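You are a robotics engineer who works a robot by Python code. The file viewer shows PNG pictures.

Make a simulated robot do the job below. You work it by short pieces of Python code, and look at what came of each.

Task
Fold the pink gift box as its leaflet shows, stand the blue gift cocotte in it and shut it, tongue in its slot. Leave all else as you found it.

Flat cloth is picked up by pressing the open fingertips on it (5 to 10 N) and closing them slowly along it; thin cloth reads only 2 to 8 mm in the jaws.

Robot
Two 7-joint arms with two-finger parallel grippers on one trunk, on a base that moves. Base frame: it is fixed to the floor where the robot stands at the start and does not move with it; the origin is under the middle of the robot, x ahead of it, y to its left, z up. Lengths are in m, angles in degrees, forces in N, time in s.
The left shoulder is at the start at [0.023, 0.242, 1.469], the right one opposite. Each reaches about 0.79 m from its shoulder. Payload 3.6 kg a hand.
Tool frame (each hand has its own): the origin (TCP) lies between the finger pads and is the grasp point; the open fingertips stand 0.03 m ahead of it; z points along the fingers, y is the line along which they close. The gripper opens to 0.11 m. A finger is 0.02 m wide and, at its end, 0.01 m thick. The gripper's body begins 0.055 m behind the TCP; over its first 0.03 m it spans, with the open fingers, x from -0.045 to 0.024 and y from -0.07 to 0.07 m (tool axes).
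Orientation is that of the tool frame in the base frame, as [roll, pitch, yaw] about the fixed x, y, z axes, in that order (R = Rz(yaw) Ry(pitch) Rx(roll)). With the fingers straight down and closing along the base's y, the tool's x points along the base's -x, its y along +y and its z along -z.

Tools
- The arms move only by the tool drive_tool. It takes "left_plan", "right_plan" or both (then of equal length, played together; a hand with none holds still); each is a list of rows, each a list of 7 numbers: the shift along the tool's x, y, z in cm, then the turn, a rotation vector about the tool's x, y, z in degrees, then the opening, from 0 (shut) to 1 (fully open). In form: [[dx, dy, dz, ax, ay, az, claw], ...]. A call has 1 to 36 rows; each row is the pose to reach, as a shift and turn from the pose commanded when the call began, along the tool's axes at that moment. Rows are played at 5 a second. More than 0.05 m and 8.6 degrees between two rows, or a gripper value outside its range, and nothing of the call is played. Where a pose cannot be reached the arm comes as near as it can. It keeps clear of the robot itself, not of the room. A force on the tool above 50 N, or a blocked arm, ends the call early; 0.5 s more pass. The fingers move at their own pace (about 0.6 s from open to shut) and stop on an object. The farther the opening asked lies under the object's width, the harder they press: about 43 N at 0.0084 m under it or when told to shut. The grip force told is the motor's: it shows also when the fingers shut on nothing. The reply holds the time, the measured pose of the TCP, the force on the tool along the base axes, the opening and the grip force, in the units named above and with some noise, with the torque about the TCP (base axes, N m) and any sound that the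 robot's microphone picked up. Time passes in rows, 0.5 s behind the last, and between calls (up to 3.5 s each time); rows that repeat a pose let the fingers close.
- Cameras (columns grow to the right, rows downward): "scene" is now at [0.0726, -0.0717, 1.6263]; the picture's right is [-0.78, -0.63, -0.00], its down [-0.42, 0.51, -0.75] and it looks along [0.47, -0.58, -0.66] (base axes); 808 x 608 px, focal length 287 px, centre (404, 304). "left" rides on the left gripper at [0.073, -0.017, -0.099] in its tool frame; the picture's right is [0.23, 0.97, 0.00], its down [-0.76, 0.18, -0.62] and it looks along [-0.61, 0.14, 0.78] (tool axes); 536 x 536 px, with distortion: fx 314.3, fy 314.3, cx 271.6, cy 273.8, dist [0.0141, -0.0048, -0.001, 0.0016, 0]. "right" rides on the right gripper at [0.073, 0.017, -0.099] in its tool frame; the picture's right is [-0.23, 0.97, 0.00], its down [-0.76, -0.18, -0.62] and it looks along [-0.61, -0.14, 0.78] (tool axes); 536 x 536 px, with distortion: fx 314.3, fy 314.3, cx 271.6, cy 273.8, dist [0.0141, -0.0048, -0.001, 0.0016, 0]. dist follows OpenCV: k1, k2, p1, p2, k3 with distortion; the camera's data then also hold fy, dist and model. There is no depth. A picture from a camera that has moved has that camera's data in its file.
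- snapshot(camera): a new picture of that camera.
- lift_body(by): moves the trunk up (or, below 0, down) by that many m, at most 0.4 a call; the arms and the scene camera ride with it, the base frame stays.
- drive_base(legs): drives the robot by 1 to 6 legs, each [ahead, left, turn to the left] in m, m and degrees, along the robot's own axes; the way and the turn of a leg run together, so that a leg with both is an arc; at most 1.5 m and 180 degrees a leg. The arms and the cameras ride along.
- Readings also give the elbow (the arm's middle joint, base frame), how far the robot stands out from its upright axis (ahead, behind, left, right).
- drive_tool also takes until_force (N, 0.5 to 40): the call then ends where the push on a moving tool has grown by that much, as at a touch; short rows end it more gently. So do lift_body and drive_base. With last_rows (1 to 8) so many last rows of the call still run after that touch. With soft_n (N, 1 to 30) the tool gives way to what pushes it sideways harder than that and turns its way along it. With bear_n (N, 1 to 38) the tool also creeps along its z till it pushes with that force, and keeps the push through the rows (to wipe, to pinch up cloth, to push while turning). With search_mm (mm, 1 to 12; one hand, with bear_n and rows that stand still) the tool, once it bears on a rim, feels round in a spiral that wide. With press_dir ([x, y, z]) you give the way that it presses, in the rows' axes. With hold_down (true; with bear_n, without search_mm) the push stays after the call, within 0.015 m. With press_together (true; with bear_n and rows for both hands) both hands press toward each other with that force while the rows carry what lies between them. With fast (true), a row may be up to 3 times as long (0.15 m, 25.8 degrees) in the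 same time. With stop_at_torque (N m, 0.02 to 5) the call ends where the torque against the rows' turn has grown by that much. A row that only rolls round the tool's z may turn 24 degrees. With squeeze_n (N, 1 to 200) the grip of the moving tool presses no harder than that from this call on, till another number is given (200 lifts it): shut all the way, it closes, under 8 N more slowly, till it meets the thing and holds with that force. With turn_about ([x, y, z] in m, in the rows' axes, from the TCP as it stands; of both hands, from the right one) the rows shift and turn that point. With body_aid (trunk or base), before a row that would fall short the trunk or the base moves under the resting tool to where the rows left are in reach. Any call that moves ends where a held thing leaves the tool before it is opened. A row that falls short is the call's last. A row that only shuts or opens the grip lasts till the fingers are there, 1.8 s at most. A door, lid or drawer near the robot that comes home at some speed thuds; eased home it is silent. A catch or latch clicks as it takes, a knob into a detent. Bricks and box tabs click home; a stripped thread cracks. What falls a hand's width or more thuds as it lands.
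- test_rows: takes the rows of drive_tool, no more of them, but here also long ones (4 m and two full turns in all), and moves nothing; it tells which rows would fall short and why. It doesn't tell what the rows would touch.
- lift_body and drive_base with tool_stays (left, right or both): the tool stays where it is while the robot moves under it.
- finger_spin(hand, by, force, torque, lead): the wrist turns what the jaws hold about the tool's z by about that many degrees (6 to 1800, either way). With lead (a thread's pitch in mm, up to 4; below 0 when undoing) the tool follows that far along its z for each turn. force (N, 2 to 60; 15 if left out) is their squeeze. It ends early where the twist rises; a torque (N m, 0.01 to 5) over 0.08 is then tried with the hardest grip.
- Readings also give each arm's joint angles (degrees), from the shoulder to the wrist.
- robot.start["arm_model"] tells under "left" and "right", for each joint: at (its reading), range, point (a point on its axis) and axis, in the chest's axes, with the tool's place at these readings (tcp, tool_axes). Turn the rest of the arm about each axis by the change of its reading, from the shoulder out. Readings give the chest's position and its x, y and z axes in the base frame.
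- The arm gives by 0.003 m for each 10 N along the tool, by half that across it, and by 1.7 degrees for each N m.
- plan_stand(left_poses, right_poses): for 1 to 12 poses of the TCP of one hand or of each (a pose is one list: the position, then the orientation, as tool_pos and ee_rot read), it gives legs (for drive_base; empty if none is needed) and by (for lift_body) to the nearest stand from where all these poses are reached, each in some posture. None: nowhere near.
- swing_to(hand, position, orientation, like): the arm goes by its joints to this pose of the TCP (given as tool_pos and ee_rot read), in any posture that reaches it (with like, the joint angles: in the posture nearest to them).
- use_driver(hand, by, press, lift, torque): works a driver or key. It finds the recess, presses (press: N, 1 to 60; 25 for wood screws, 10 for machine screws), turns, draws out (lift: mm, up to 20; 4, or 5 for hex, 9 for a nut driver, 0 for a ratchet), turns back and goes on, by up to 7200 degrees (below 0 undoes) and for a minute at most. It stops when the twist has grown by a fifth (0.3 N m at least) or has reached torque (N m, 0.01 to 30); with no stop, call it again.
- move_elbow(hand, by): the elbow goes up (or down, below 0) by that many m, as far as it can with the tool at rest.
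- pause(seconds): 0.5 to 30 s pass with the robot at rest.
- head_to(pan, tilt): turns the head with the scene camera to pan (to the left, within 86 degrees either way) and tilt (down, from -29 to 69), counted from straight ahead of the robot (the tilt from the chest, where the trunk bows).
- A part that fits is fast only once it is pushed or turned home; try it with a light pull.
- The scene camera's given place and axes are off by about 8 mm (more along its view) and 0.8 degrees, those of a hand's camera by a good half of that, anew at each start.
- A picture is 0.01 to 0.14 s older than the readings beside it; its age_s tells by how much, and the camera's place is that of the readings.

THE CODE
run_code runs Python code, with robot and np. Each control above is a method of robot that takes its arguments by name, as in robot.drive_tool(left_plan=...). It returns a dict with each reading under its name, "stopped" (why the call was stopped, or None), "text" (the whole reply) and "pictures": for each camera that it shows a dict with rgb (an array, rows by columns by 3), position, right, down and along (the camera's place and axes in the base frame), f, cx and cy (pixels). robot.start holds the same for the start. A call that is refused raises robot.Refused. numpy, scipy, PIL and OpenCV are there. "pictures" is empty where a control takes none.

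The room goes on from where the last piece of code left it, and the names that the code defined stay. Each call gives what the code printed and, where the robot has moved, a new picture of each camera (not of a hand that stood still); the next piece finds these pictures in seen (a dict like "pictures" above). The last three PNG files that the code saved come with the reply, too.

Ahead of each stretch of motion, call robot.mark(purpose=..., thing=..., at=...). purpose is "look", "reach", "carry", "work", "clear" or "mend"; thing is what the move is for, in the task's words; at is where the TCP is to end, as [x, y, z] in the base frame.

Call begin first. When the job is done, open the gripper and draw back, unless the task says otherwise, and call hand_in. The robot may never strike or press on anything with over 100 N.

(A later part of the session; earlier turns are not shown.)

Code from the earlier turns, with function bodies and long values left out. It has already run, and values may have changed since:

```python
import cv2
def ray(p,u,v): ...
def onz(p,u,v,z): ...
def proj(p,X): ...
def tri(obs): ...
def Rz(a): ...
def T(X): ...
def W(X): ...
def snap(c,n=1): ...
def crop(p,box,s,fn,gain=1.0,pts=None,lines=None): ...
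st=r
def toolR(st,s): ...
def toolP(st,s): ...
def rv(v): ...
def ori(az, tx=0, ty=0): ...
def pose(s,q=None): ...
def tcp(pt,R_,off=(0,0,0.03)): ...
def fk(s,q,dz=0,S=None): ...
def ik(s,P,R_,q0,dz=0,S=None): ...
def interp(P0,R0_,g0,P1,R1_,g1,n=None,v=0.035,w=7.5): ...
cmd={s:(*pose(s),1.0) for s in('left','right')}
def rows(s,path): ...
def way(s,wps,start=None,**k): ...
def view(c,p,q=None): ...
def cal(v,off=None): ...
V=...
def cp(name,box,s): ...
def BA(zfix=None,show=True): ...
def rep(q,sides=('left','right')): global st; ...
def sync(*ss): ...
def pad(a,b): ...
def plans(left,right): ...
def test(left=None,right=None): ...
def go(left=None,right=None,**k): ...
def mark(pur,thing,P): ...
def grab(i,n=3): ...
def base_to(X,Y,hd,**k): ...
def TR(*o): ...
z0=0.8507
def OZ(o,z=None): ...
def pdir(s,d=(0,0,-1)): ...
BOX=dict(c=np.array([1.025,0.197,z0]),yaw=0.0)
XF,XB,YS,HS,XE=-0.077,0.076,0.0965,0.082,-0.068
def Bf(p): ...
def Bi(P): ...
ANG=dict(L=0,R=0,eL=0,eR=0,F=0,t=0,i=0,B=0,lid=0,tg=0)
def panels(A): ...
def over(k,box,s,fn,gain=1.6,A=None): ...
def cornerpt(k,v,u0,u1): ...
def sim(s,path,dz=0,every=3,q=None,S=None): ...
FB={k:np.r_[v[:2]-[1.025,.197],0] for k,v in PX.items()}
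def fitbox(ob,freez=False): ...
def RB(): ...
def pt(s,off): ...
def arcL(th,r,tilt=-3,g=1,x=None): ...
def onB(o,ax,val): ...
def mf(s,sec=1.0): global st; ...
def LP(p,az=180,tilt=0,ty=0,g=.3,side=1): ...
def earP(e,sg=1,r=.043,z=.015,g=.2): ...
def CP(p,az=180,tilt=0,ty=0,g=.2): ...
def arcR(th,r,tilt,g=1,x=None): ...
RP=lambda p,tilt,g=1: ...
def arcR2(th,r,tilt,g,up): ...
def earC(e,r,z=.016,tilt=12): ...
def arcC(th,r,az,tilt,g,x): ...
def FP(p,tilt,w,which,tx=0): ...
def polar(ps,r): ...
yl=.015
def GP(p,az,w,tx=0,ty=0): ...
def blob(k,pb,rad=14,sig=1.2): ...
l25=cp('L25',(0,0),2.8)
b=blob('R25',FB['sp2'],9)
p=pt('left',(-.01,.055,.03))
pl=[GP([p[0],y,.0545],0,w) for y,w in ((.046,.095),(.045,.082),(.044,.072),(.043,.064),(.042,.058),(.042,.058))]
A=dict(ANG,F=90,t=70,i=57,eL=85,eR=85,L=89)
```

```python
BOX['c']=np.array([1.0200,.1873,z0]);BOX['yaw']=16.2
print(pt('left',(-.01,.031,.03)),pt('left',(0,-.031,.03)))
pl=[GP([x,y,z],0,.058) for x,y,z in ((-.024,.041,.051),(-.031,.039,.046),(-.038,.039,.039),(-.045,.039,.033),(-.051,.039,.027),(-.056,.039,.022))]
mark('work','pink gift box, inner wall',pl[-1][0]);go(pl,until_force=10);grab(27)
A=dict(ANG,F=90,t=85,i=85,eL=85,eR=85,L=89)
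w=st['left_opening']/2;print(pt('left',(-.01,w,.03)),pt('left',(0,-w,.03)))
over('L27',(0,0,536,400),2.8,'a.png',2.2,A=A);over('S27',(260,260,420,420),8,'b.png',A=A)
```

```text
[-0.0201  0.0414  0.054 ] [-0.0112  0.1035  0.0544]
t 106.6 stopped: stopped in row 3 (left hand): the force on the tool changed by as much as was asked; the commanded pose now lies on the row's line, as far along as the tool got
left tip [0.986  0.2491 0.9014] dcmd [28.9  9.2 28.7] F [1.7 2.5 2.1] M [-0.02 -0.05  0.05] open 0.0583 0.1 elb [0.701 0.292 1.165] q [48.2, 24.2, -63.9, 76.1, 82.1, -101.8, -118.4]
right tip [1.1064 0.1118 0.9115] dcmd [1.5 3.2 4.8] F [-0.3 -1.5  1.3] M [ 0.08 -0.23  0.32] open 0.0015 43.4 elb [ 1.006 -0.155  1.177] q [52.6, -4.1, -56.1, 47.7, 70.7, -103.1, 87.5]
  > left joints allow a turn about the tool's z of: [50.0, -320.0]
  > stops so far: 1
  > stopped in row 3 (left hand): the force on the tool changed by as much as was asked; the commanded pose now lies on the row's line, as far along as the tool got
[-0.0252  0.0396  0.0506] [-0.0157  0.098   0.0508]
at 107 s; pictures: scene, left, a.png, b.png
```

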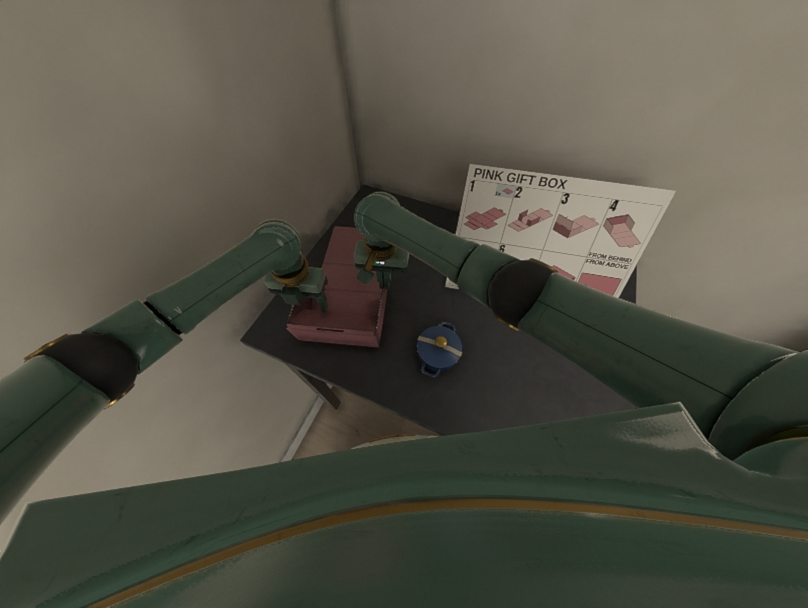

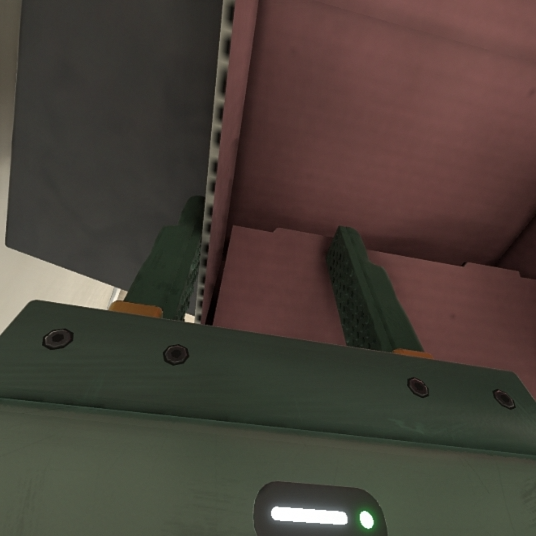

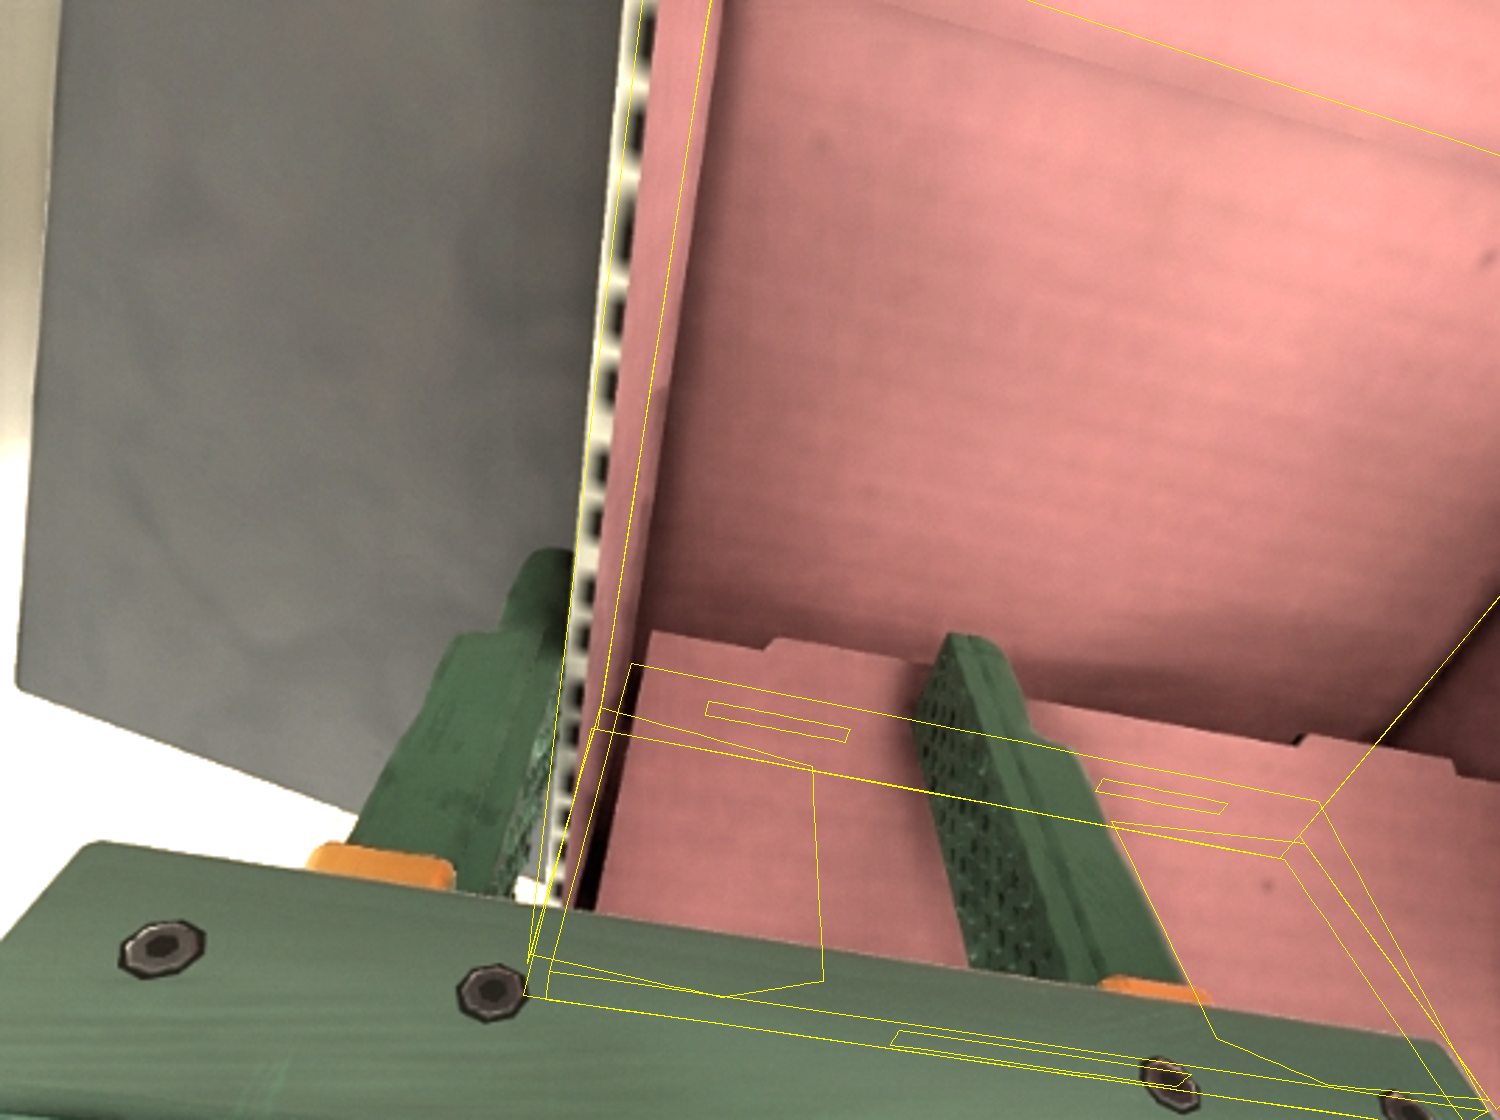

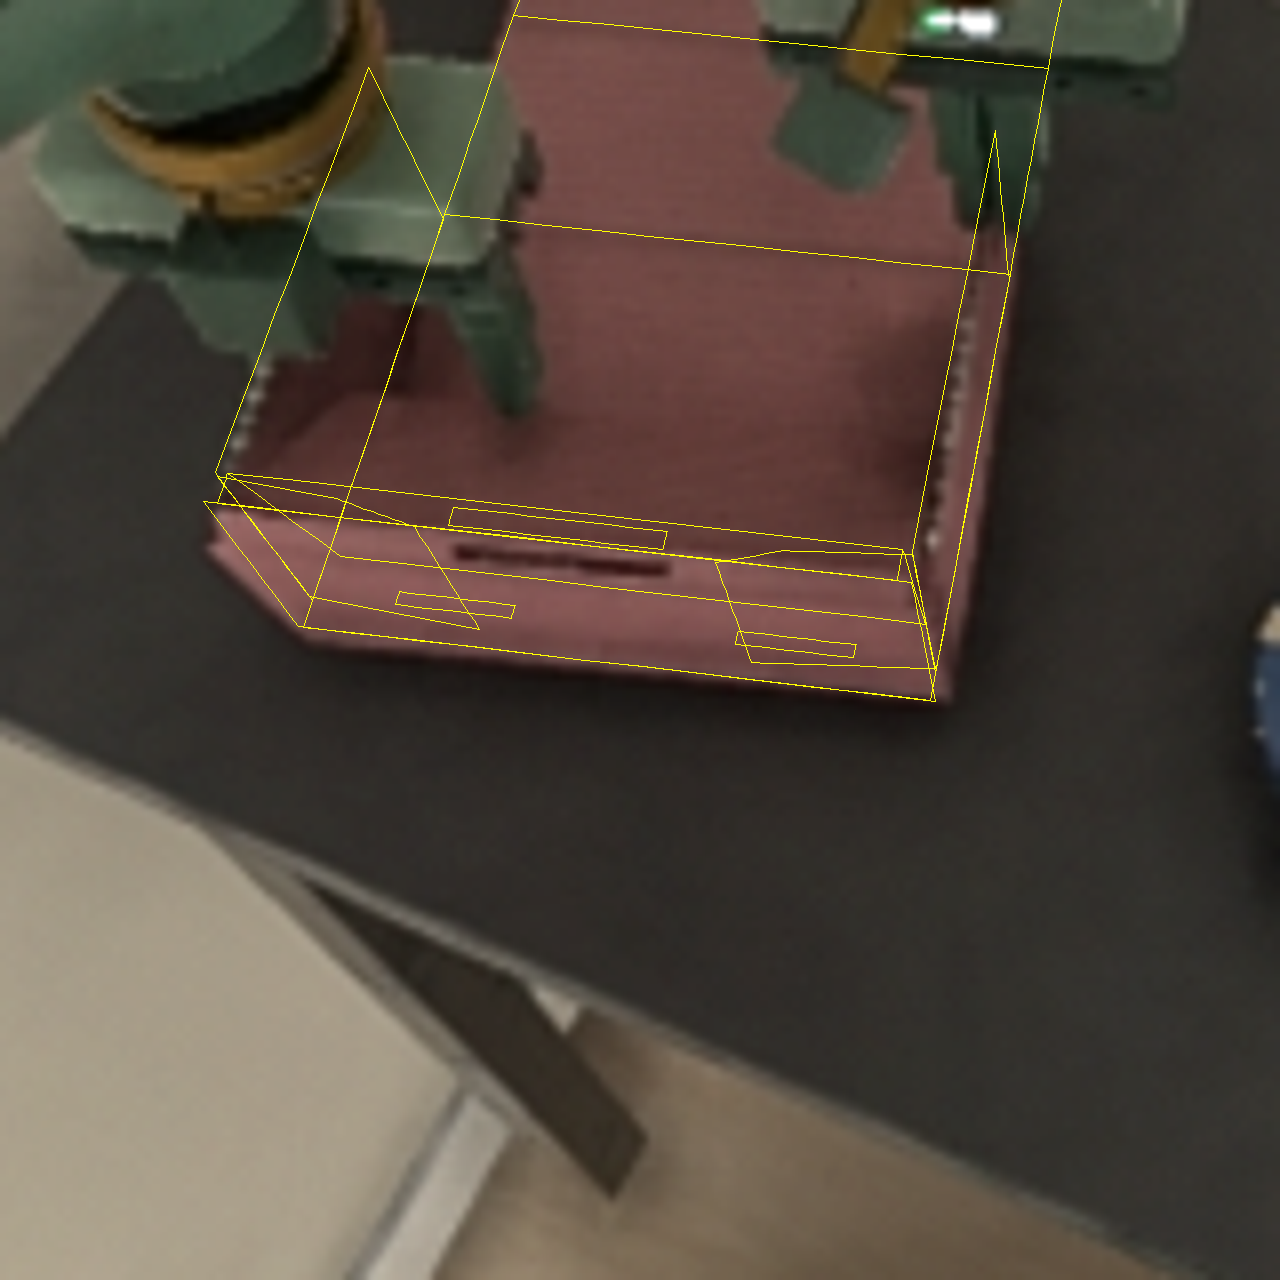

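```python
s27=cp('S27',(260,260),8)
BOX['c']=np.array([1.0185,.1860,z0]);BOX['yaw']=17.3
P,R_,g=cmd['left'];pl=[(P-[0,0,.0025],R_,.058/.11)]
sync('right');P,R_,g=cmd['right'];p=pt('right',(0,0,.03));print(p)
def KP(pB,az,w,tilt):   # right hand astride the corner; pB = corner of the finger on the side wall
    R_=RB()@ori(az)@rv([0,-tilt,0]);return (tcp(Bf(pB),R_,(-.01,-w/2,.03)),R_,w/.11)
k=KP([-.056,-.1005,.062],198,.077,20);print(k[1][:,2]@RB(),Bi(k[0]+k[1]@[-.01,.0385,.03]))
pr=[(P,R_,0),(P,R_,.15),(P,R_,.3)]
pr+=way('right',[(P+[0,0,.04],R_,.35,2),(*KP([-.03,-.125,.108],192,.06,12),4),(*KP([-.075,-.122,.10],198,.077,20),2),(*KP([-.078,-.118,.064],198,.077,20),2)],start=pr[-1])
sim('right',pr)
if test(pl,pr):
    mark('reach','pink gift box, front wall',pr[-1][0]);go(pl,pr);grab(28)
    A=dict(ANG,F=85,t=72,i=62,eL=85,eR=85,L=89)
    over('R28',(0,0,536,400),2.8,'c.png',1.7,A=A);over('L28',(0,0,536,400),2.8,'a.png',2.2,A=A);over('S28',(260,260,420,420),8,'b.png',A=A)
```

```text
[ 0.0619 -0.097   0.0608]
[ 0.3253  0.1057 -0.9397] [-0.0798 -0.0273  0.062 ]
right 2 [  53.   -4.  -56.   47.   71. -103.   87.] err 0.0 elb [ 1.005 -0.156  1.178] wr [1.108 0.111 1.131]
right 5 [  50.    1.  -57.   68.   76. -116.  100.] err 0.0 elb [ 1.014 -0.185  1.163] wr [1.072 0.098 1.172]
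right 8 [  41.    7.  -65.   94.   70. -124.  112.] err 0.1 elb [ 0.998 -0.227  1.126] wr [0.964 0.057 1.172]
right 11 [  32.    7.  -72.  101.   53. -119.  109.] err 0.1 elb [ 0.963 -0.246  1.096] wr [0.89  0.031 1.136]
right 12 [  32.    7.  -73.   98.   50. -114.  108.] err 0.1 elb [ 0.96  -0.247  1.095] wr [0.888 0.033 1.118]
test: every row is in reach
t 110.6 stopped: None
left tip [0.986  0.2495 0.8992] dcmd [0.1 0.4 0.3] F [-0.1  0.6  1.9] M [-0.03  0.03  0.06] open 0.0583 0.5 elb [0.701 0.291 1.164] q [47.9, 23.9, -64.1, 75.9, 81.8, -101.5, -118.6]
right tip [0.9483 0.0773 0.9121] dcmd [-0.9  1.2  0.8] F [-0.3  0.1  0.5] M [ 0.    0.   -0.02] open 0.0766 0.1 elb [ 0.972 -0.242  1.104] q [34.8, 6.9, -76.5, 97.6, 51.5, -113.2, 111.0]
  > left joints allow a turn about the tool's z of: [50.0, -320.0]
  > right joints allow a turn about the tool's z of: [80.0, -320.0]
  > stops so far: 1
at 111 s; pictures: scene, right, c.png, a.png, b.png
```

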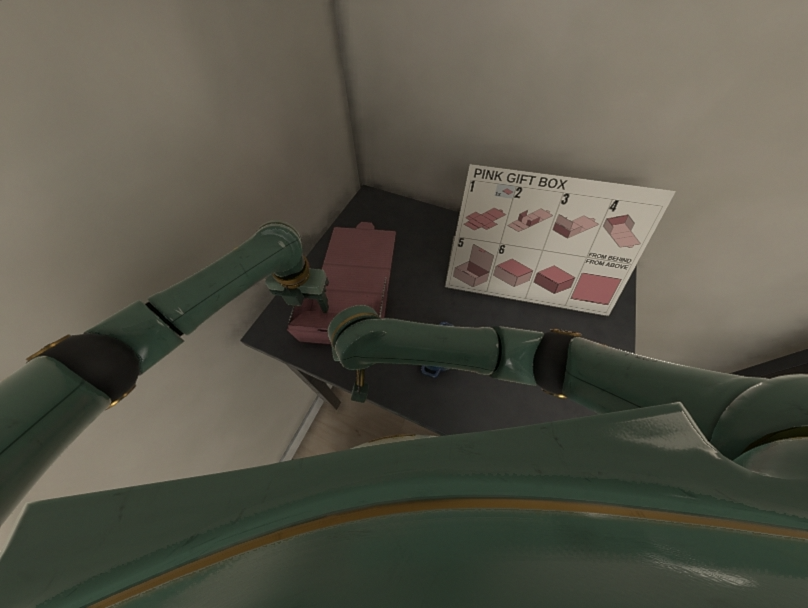

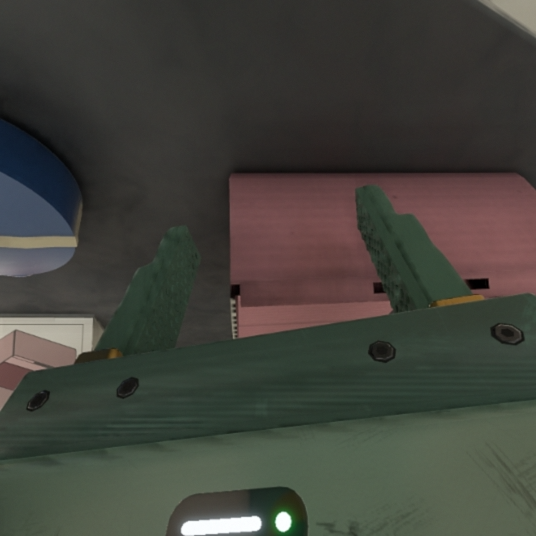

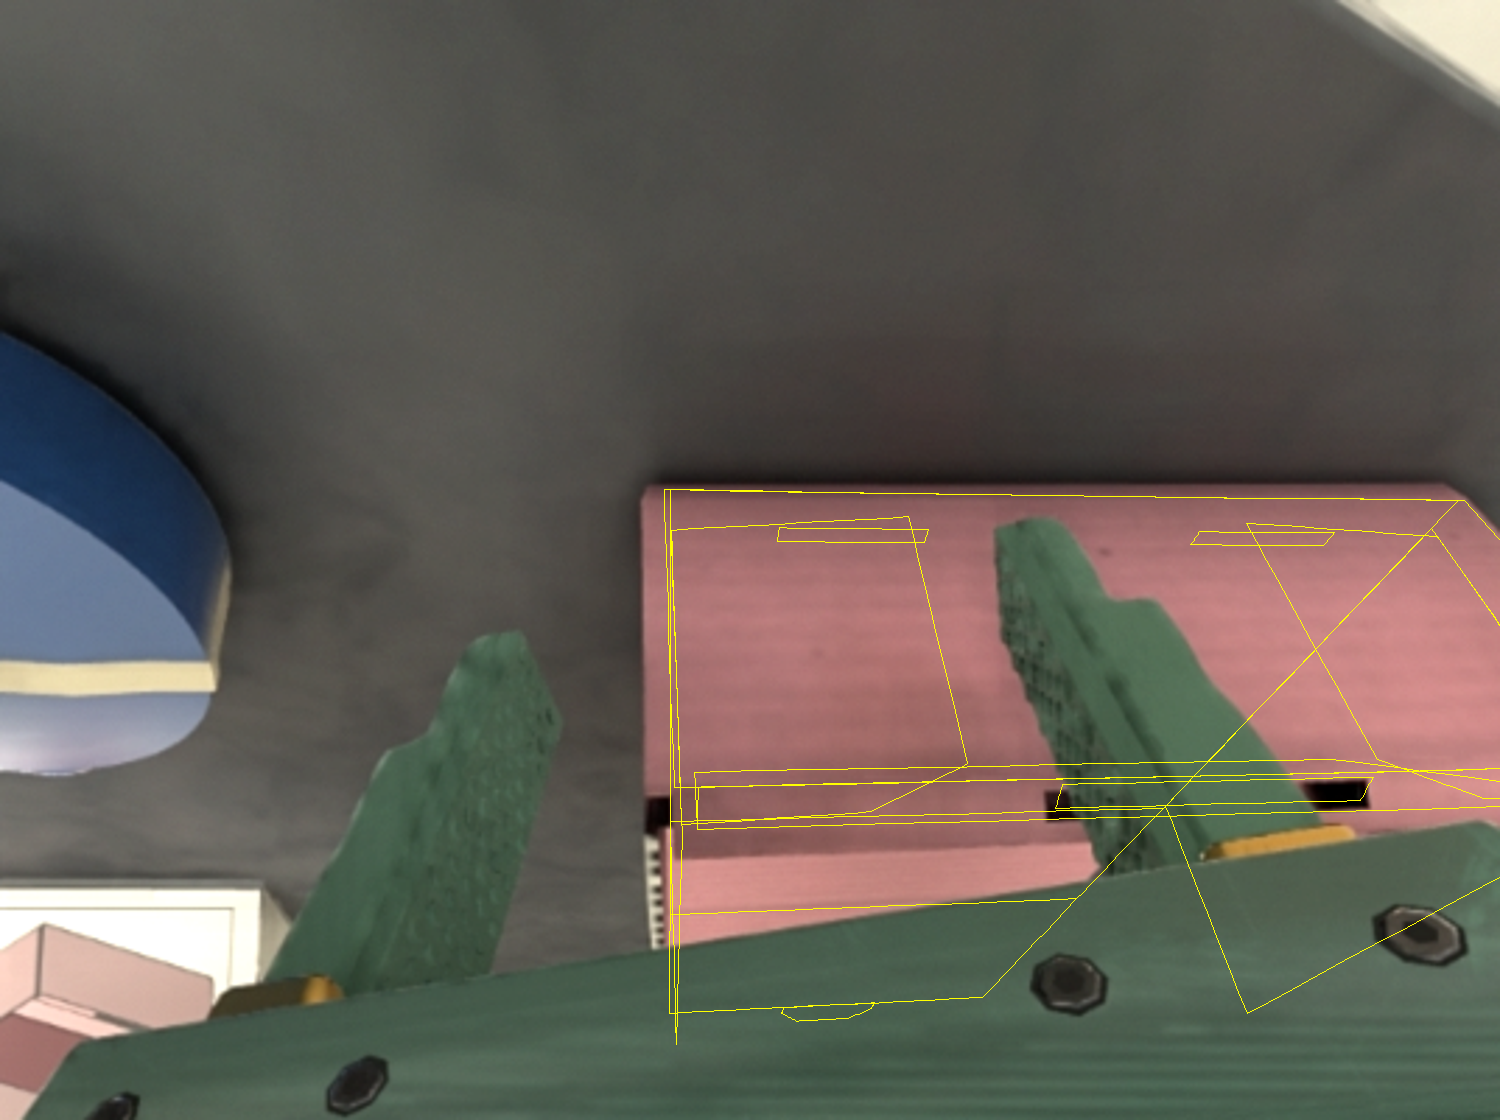

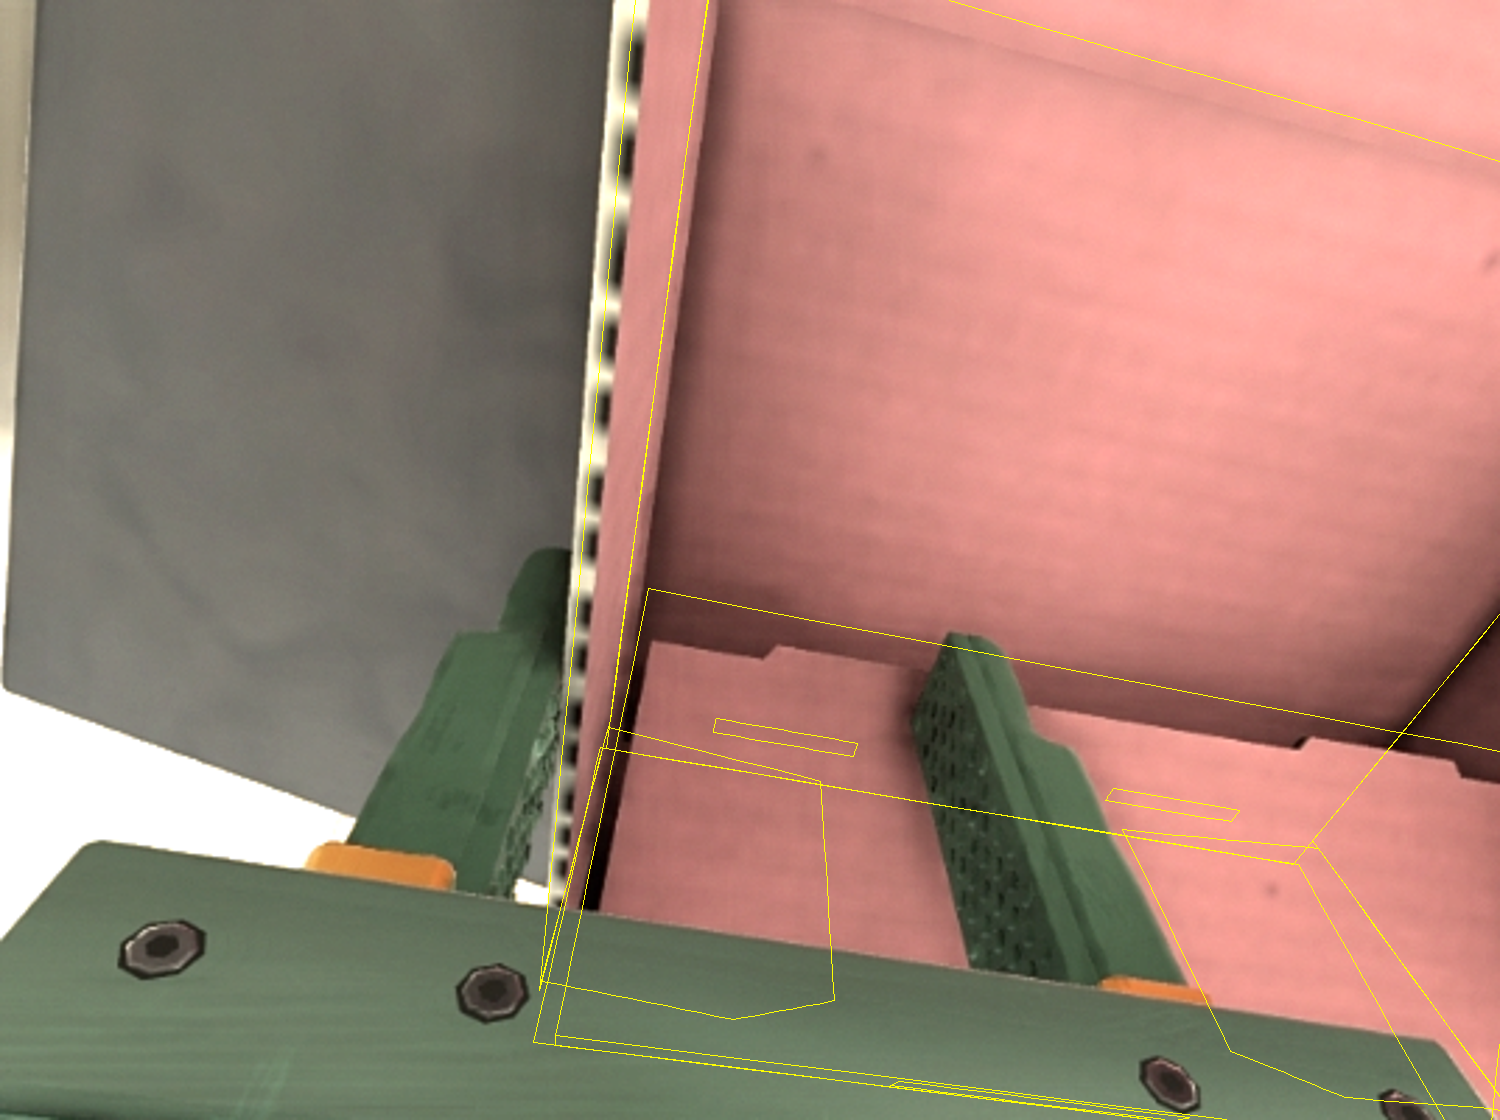

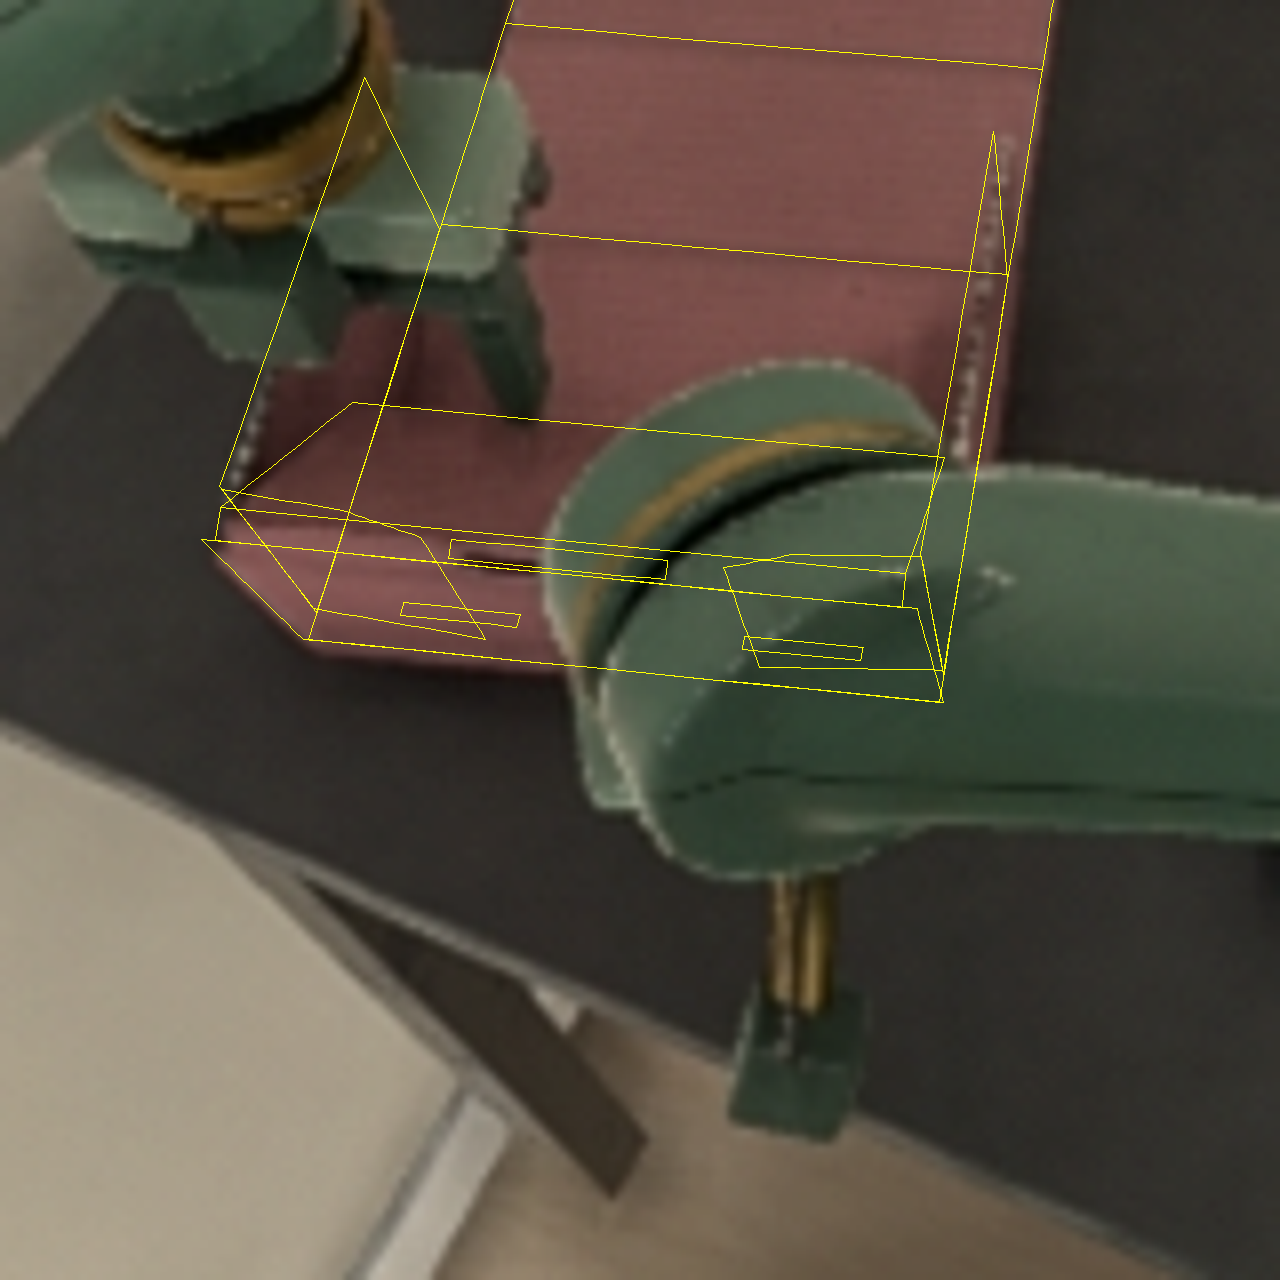

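```python
BOX['c']=Bf([-.002,-.003,0]);BOX['yaw']=17.1
w=st['left_opening']/2;p=pt('left',(-.01,w,.03));print(p,pt('left',(0,-w,.03)))
y0=p[1]
pr=[KP([x,y,.062],198,.077,20) for x,y in ((-.072,-.110),(-.066,-.103),(-.062,-.1015),(-.059,-.101),(-.0565,-.101),(-.055,-.101),(-.055,-.101))]
pl=[cmd['left']]*3+[GP([x,y0,z],0,.058) for x,z in ((p[0]-.001,.046),(p[0]-.003,.043),(-.030,.039),(-.036,.034),(-.043,.029),(-.050,.024),(-.055,.020))]
if test(pl,pr):
    mark('work','pink gift box, inner wall',pl[-1][0]);go(pl,pr,until_force=14);grab(29)
    A=dict(ANG,F=90,t=85,i=85,eL=85,eR=85,L=89)
    w=st['left_opening']/2;print(pt('left',(-.01,w,.03)),pt('left',(0,-w,.03)),pt('right',(-.01,.0385,.03)),pt('right',(-.01,-.0385,.03)))
    over('R29',(0,0,536,400),2.8,'c.png',1.7,A=A);over('L29',(0,0,536,400),2.8,'a.png',2.2,A=A);over('S29',(260,260,420,420),8,'b.png',A=A)
```

```text
[-0.0207  0.0442  0.0484] [-0.0101  0.1024  0.0486]
test: every row is in reach
t 114.0 stopped: None
left tip [0.953  0.2374 0.872 ] dcmd [ 0.1 -1.9  1.3] F [0.9 1.8 2.1] M [ 0.   -0.06  0.05] open 0.0583 0.7 elb [0.674 0.293 1.152] q [43.2, 27.1, -65.2, 80.6, 78.5, -98.2, -117.1]
right tip [0.9619 0.0963 0.9105] dcmd [-2.9  0.5  1.2] F [-2.3 -1.6  0.4] M [-0.04  0.03  0.02] open 0.0767 0.1 elb [ 0.974 -0.223  1.11 ] q [37.0, 4.5, -75.5, 92.0, 51.5, -109.9, 107.8]
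  > left joints allow a turn about the tool's z of: [50.0, -320.0]
  > right joints allow a turn about the tool's z of: [80.0, -310.0]
  > stops so far: 1
[-0.0555  0.0422  0.0213] [-0.0455  0.1005  0.0213] [-0.0809 -0.0265  0.0631] [-0.0581 -0.1001  0.0633]
at 114 s; pictures: scene, right, left, c.png, a.png, b.png
```

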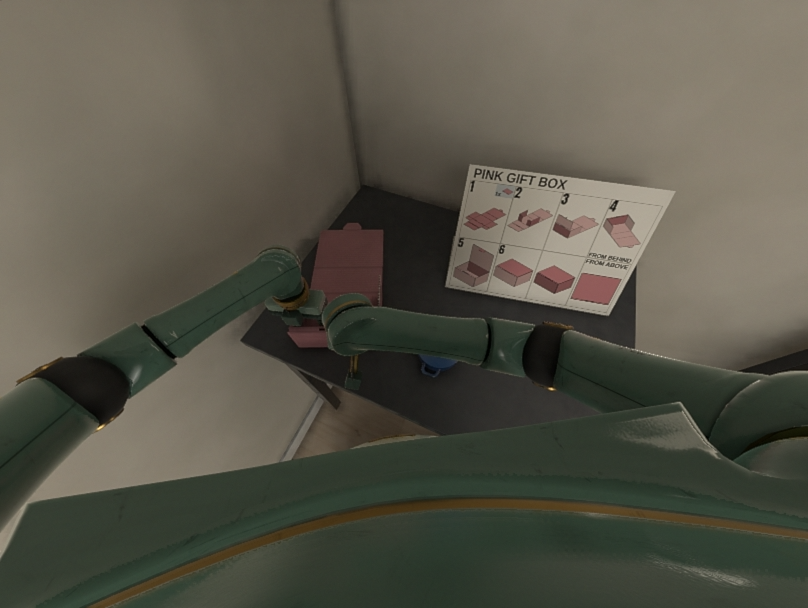

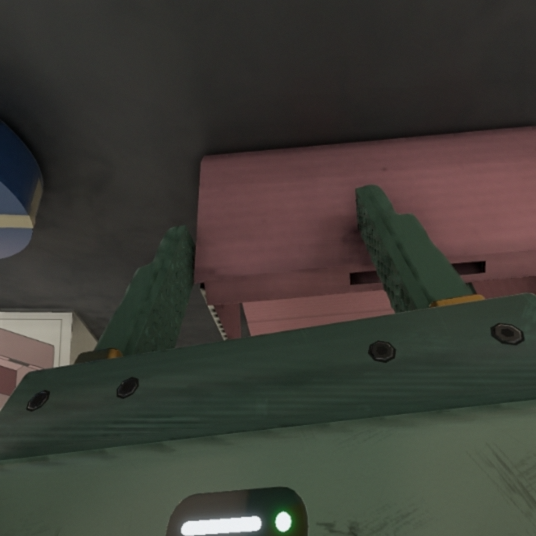

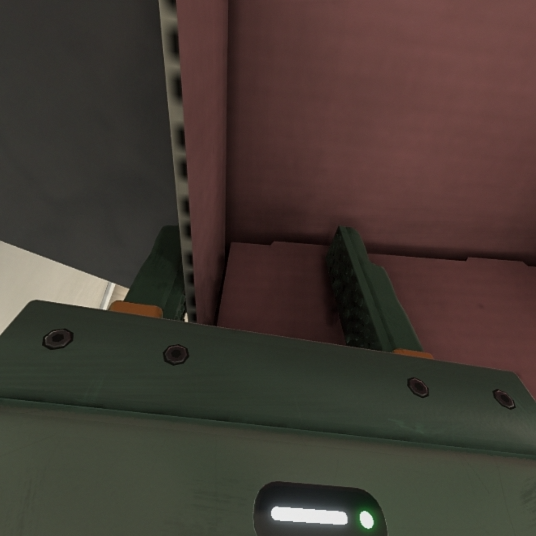

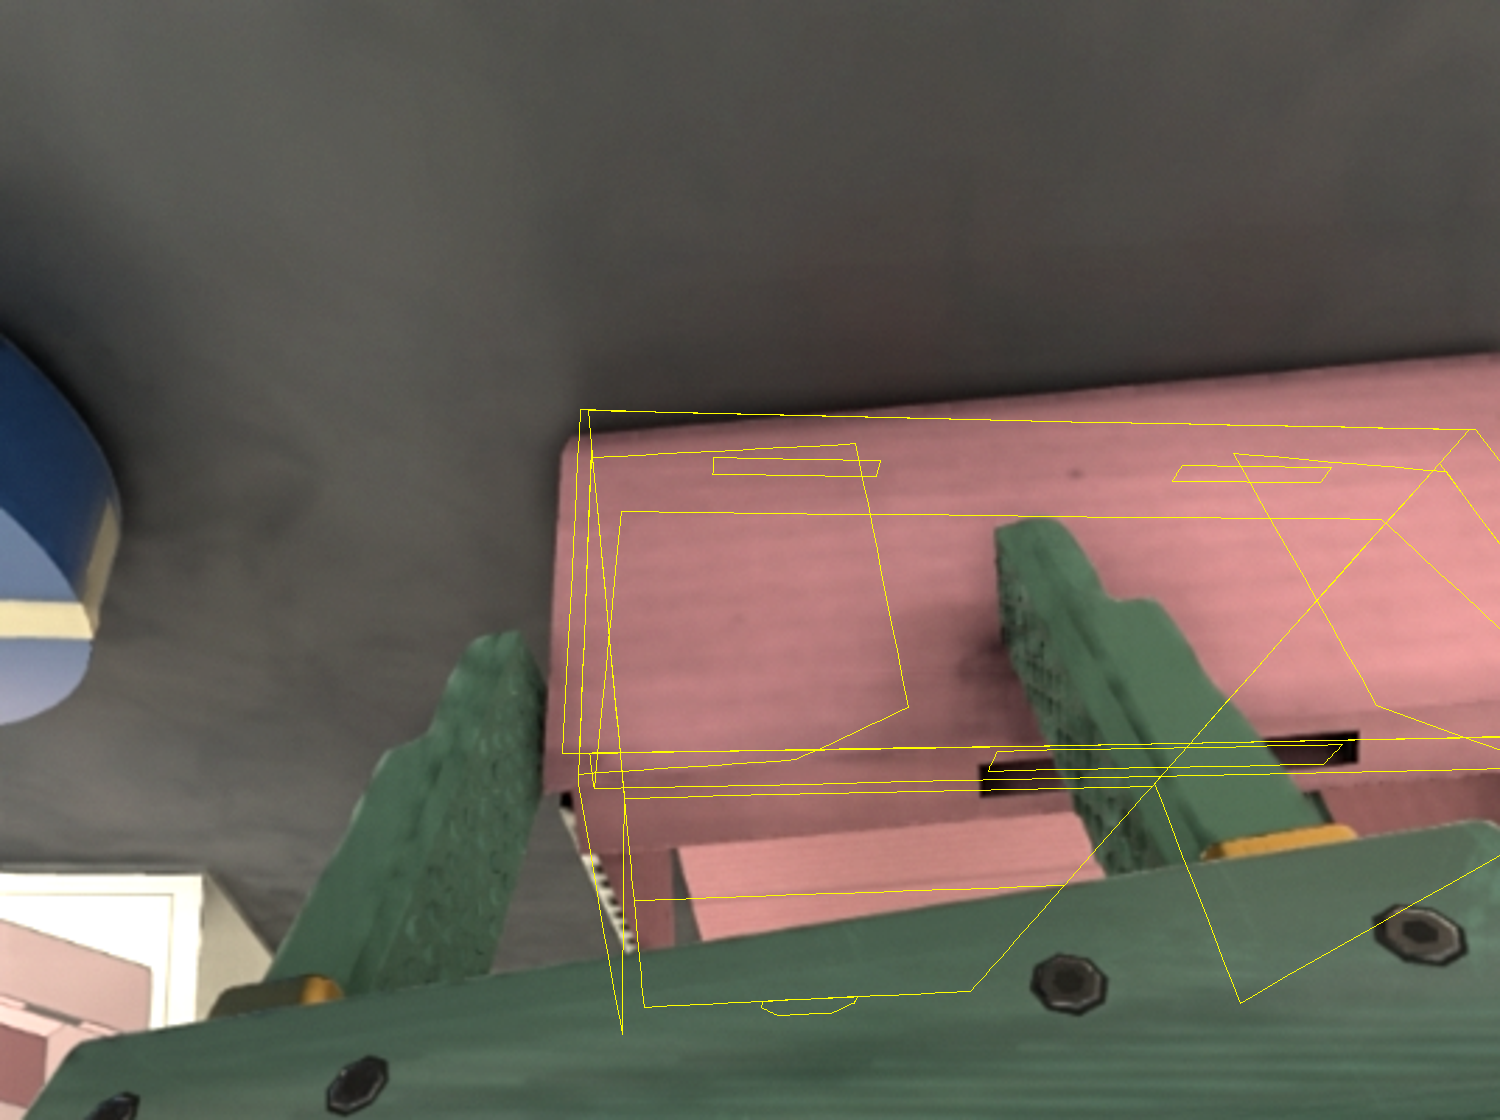

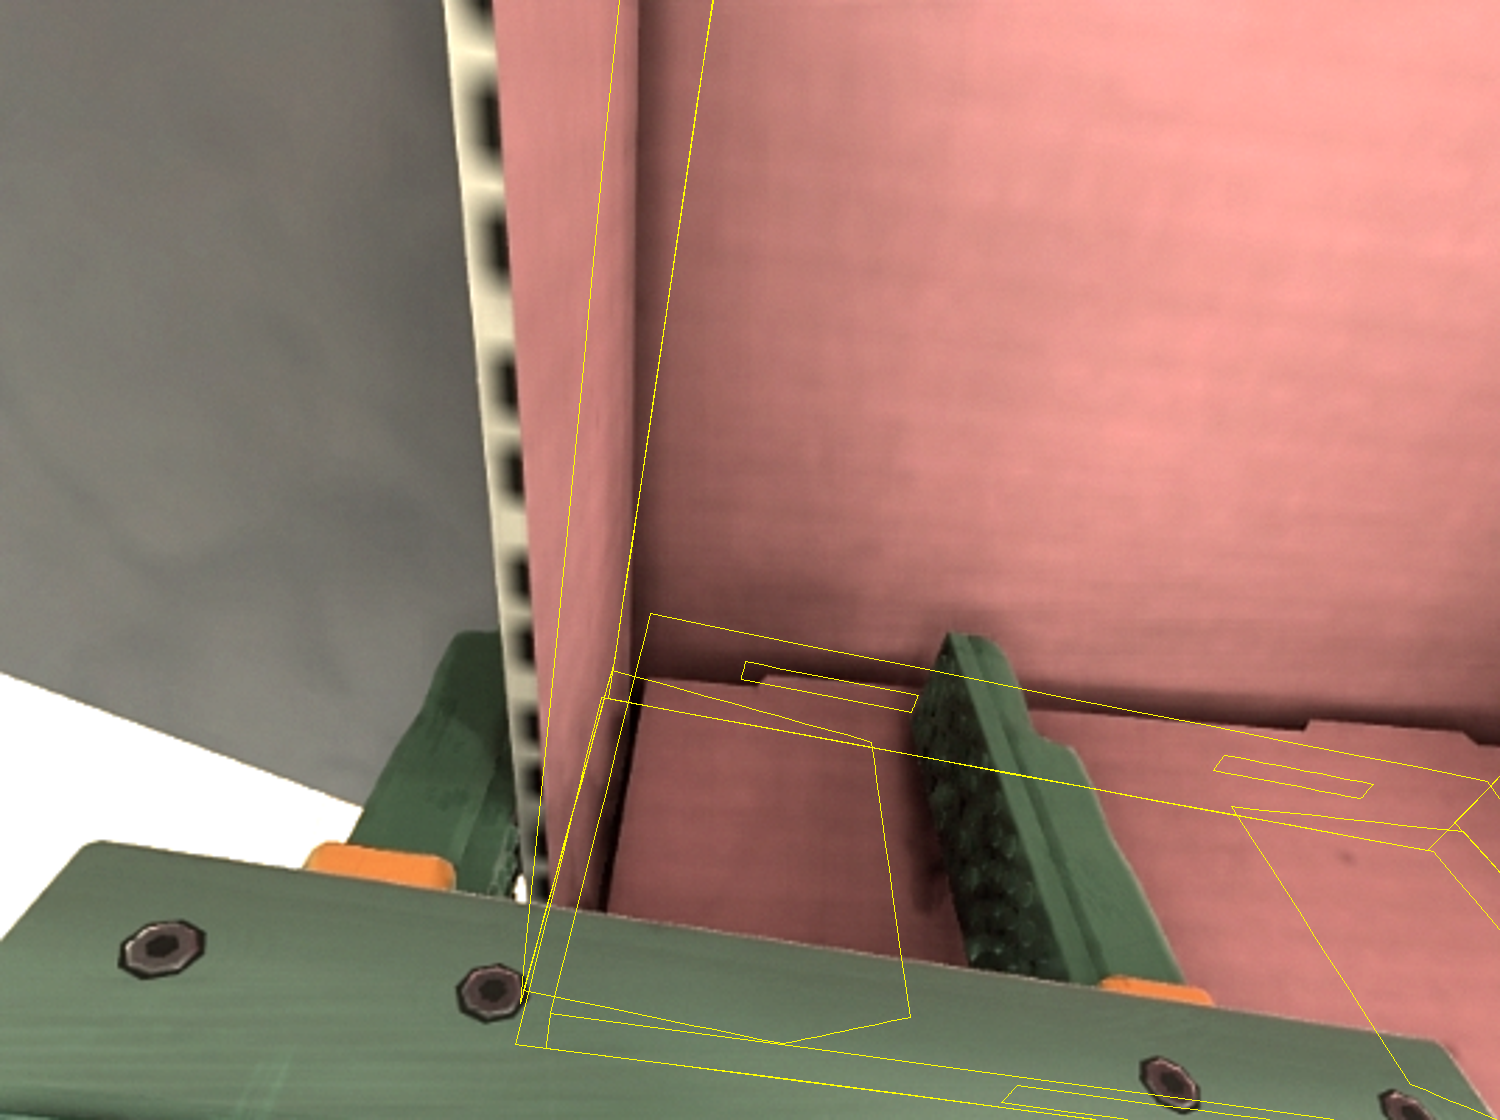

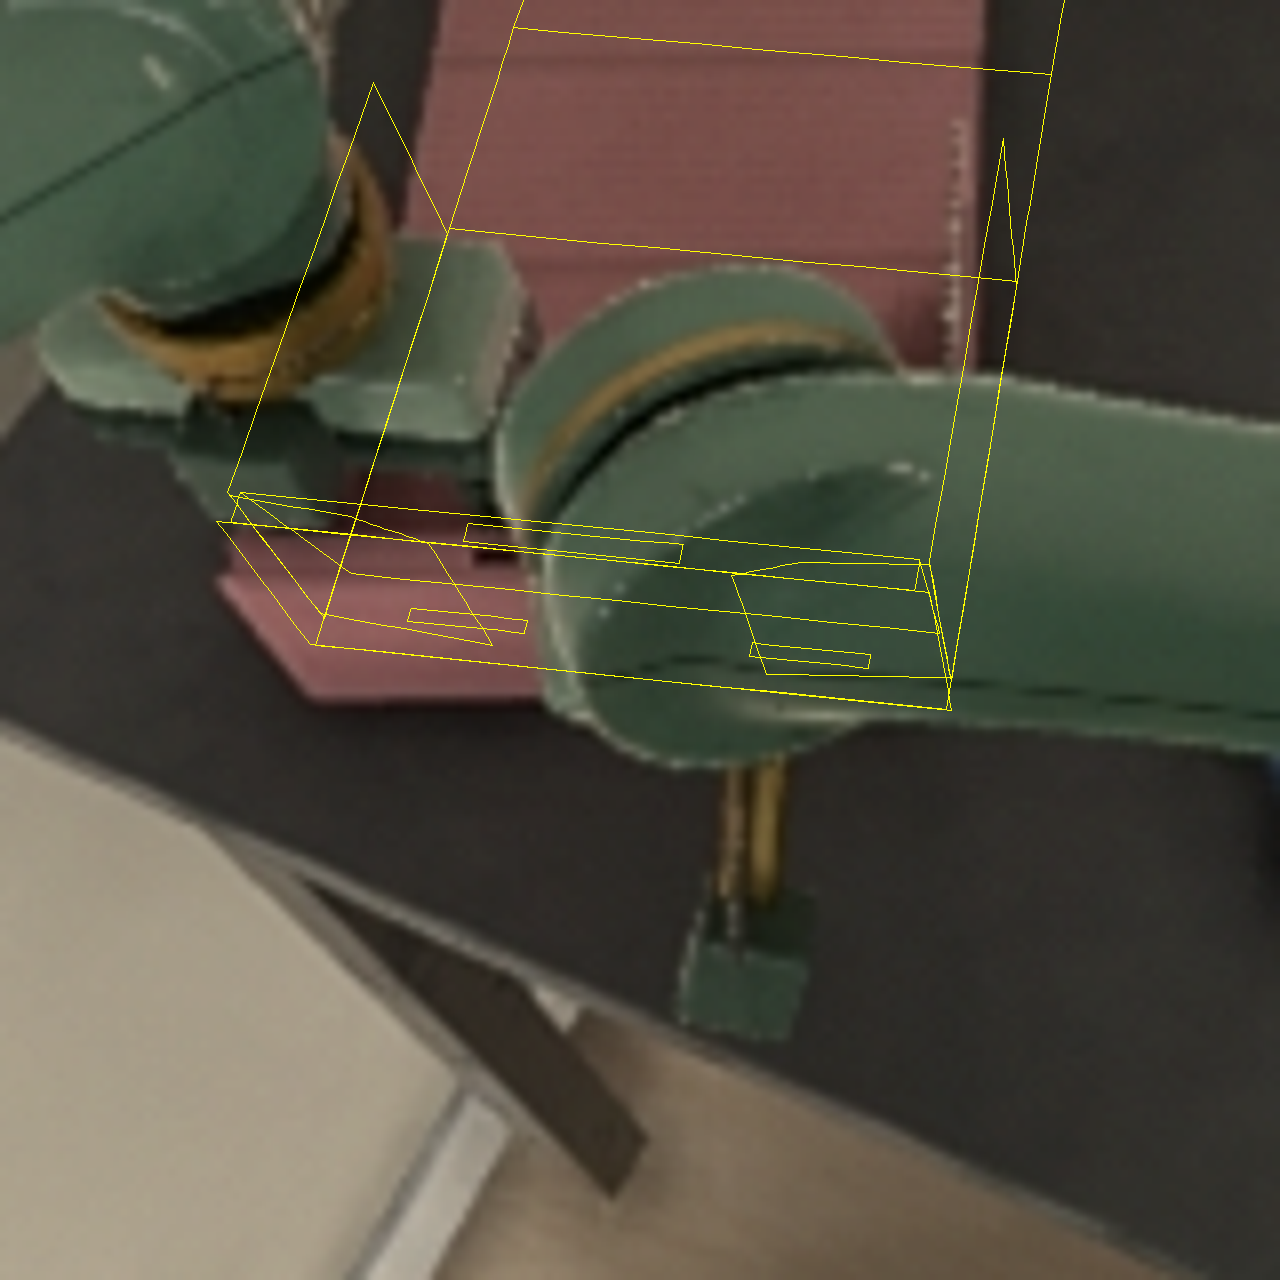

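```python
r29=cp('R29',(0,0),2.8);s29=cp('S29',(260,260),8);l29=cp('L29',(0,0),2.8);s29f=cp('S29',(0,0),1)
fitbox([([-.079,-.098,-.002],r29(568,437)),([-.079,.098,-.002],s29(312,699)),('lidL',s29f(319.5,231)),('lidR',s29f(384,230)),([.074,-.098,.082],s29(959,118))])
print(onB(l29(647,678),1,.091),onB(r29(980,781),1,-.0297),onB(r29(1358,747),1,.0297),onB(r29(544,795),0,-.08),Bf(FB['lidL']))
print(pt('left',(-.01,w,.03)),pt('left',(0,-w,.03)),pt('right',(-.01,.0385,.03)),pt('right',(-.01,-.0385,.03)))
A=dict(ANG,F=90,t=80,i=78,eL=85,eR=85,L=89)
over('R29',(0,0,536,400),2.8,'c.png',1.7,A=A);over('L29',(0,0,536,400),2.8,'a.png',2.2,A=A);over('S29',(260,200,420,360),8,'b.png',A=A)
```

```text
[ 1.0123  0.1873 24.5183  0.8507] [-0.2 -0.4 -0.1  0.4  0.8 -1.5 -1.1 -0.7 -0.1 -0.8  0. ]
[-0.0529  0.091   0.0039] [-0.0752 -0.0297  0.0868] [-0.0755  0.0297  0.0869] [-0.08   -0.0979  0.0852] [1.2556 0.4043 0.8507]
[-0.0469  0.0425  0.0213] [-0.0294  0.0991  0.0213] [-0.081  -0.0224  0.0631] [-0.0678 -0.0982  0.0633]
at 114 s; pictures: c.png, a.png, b.png
```

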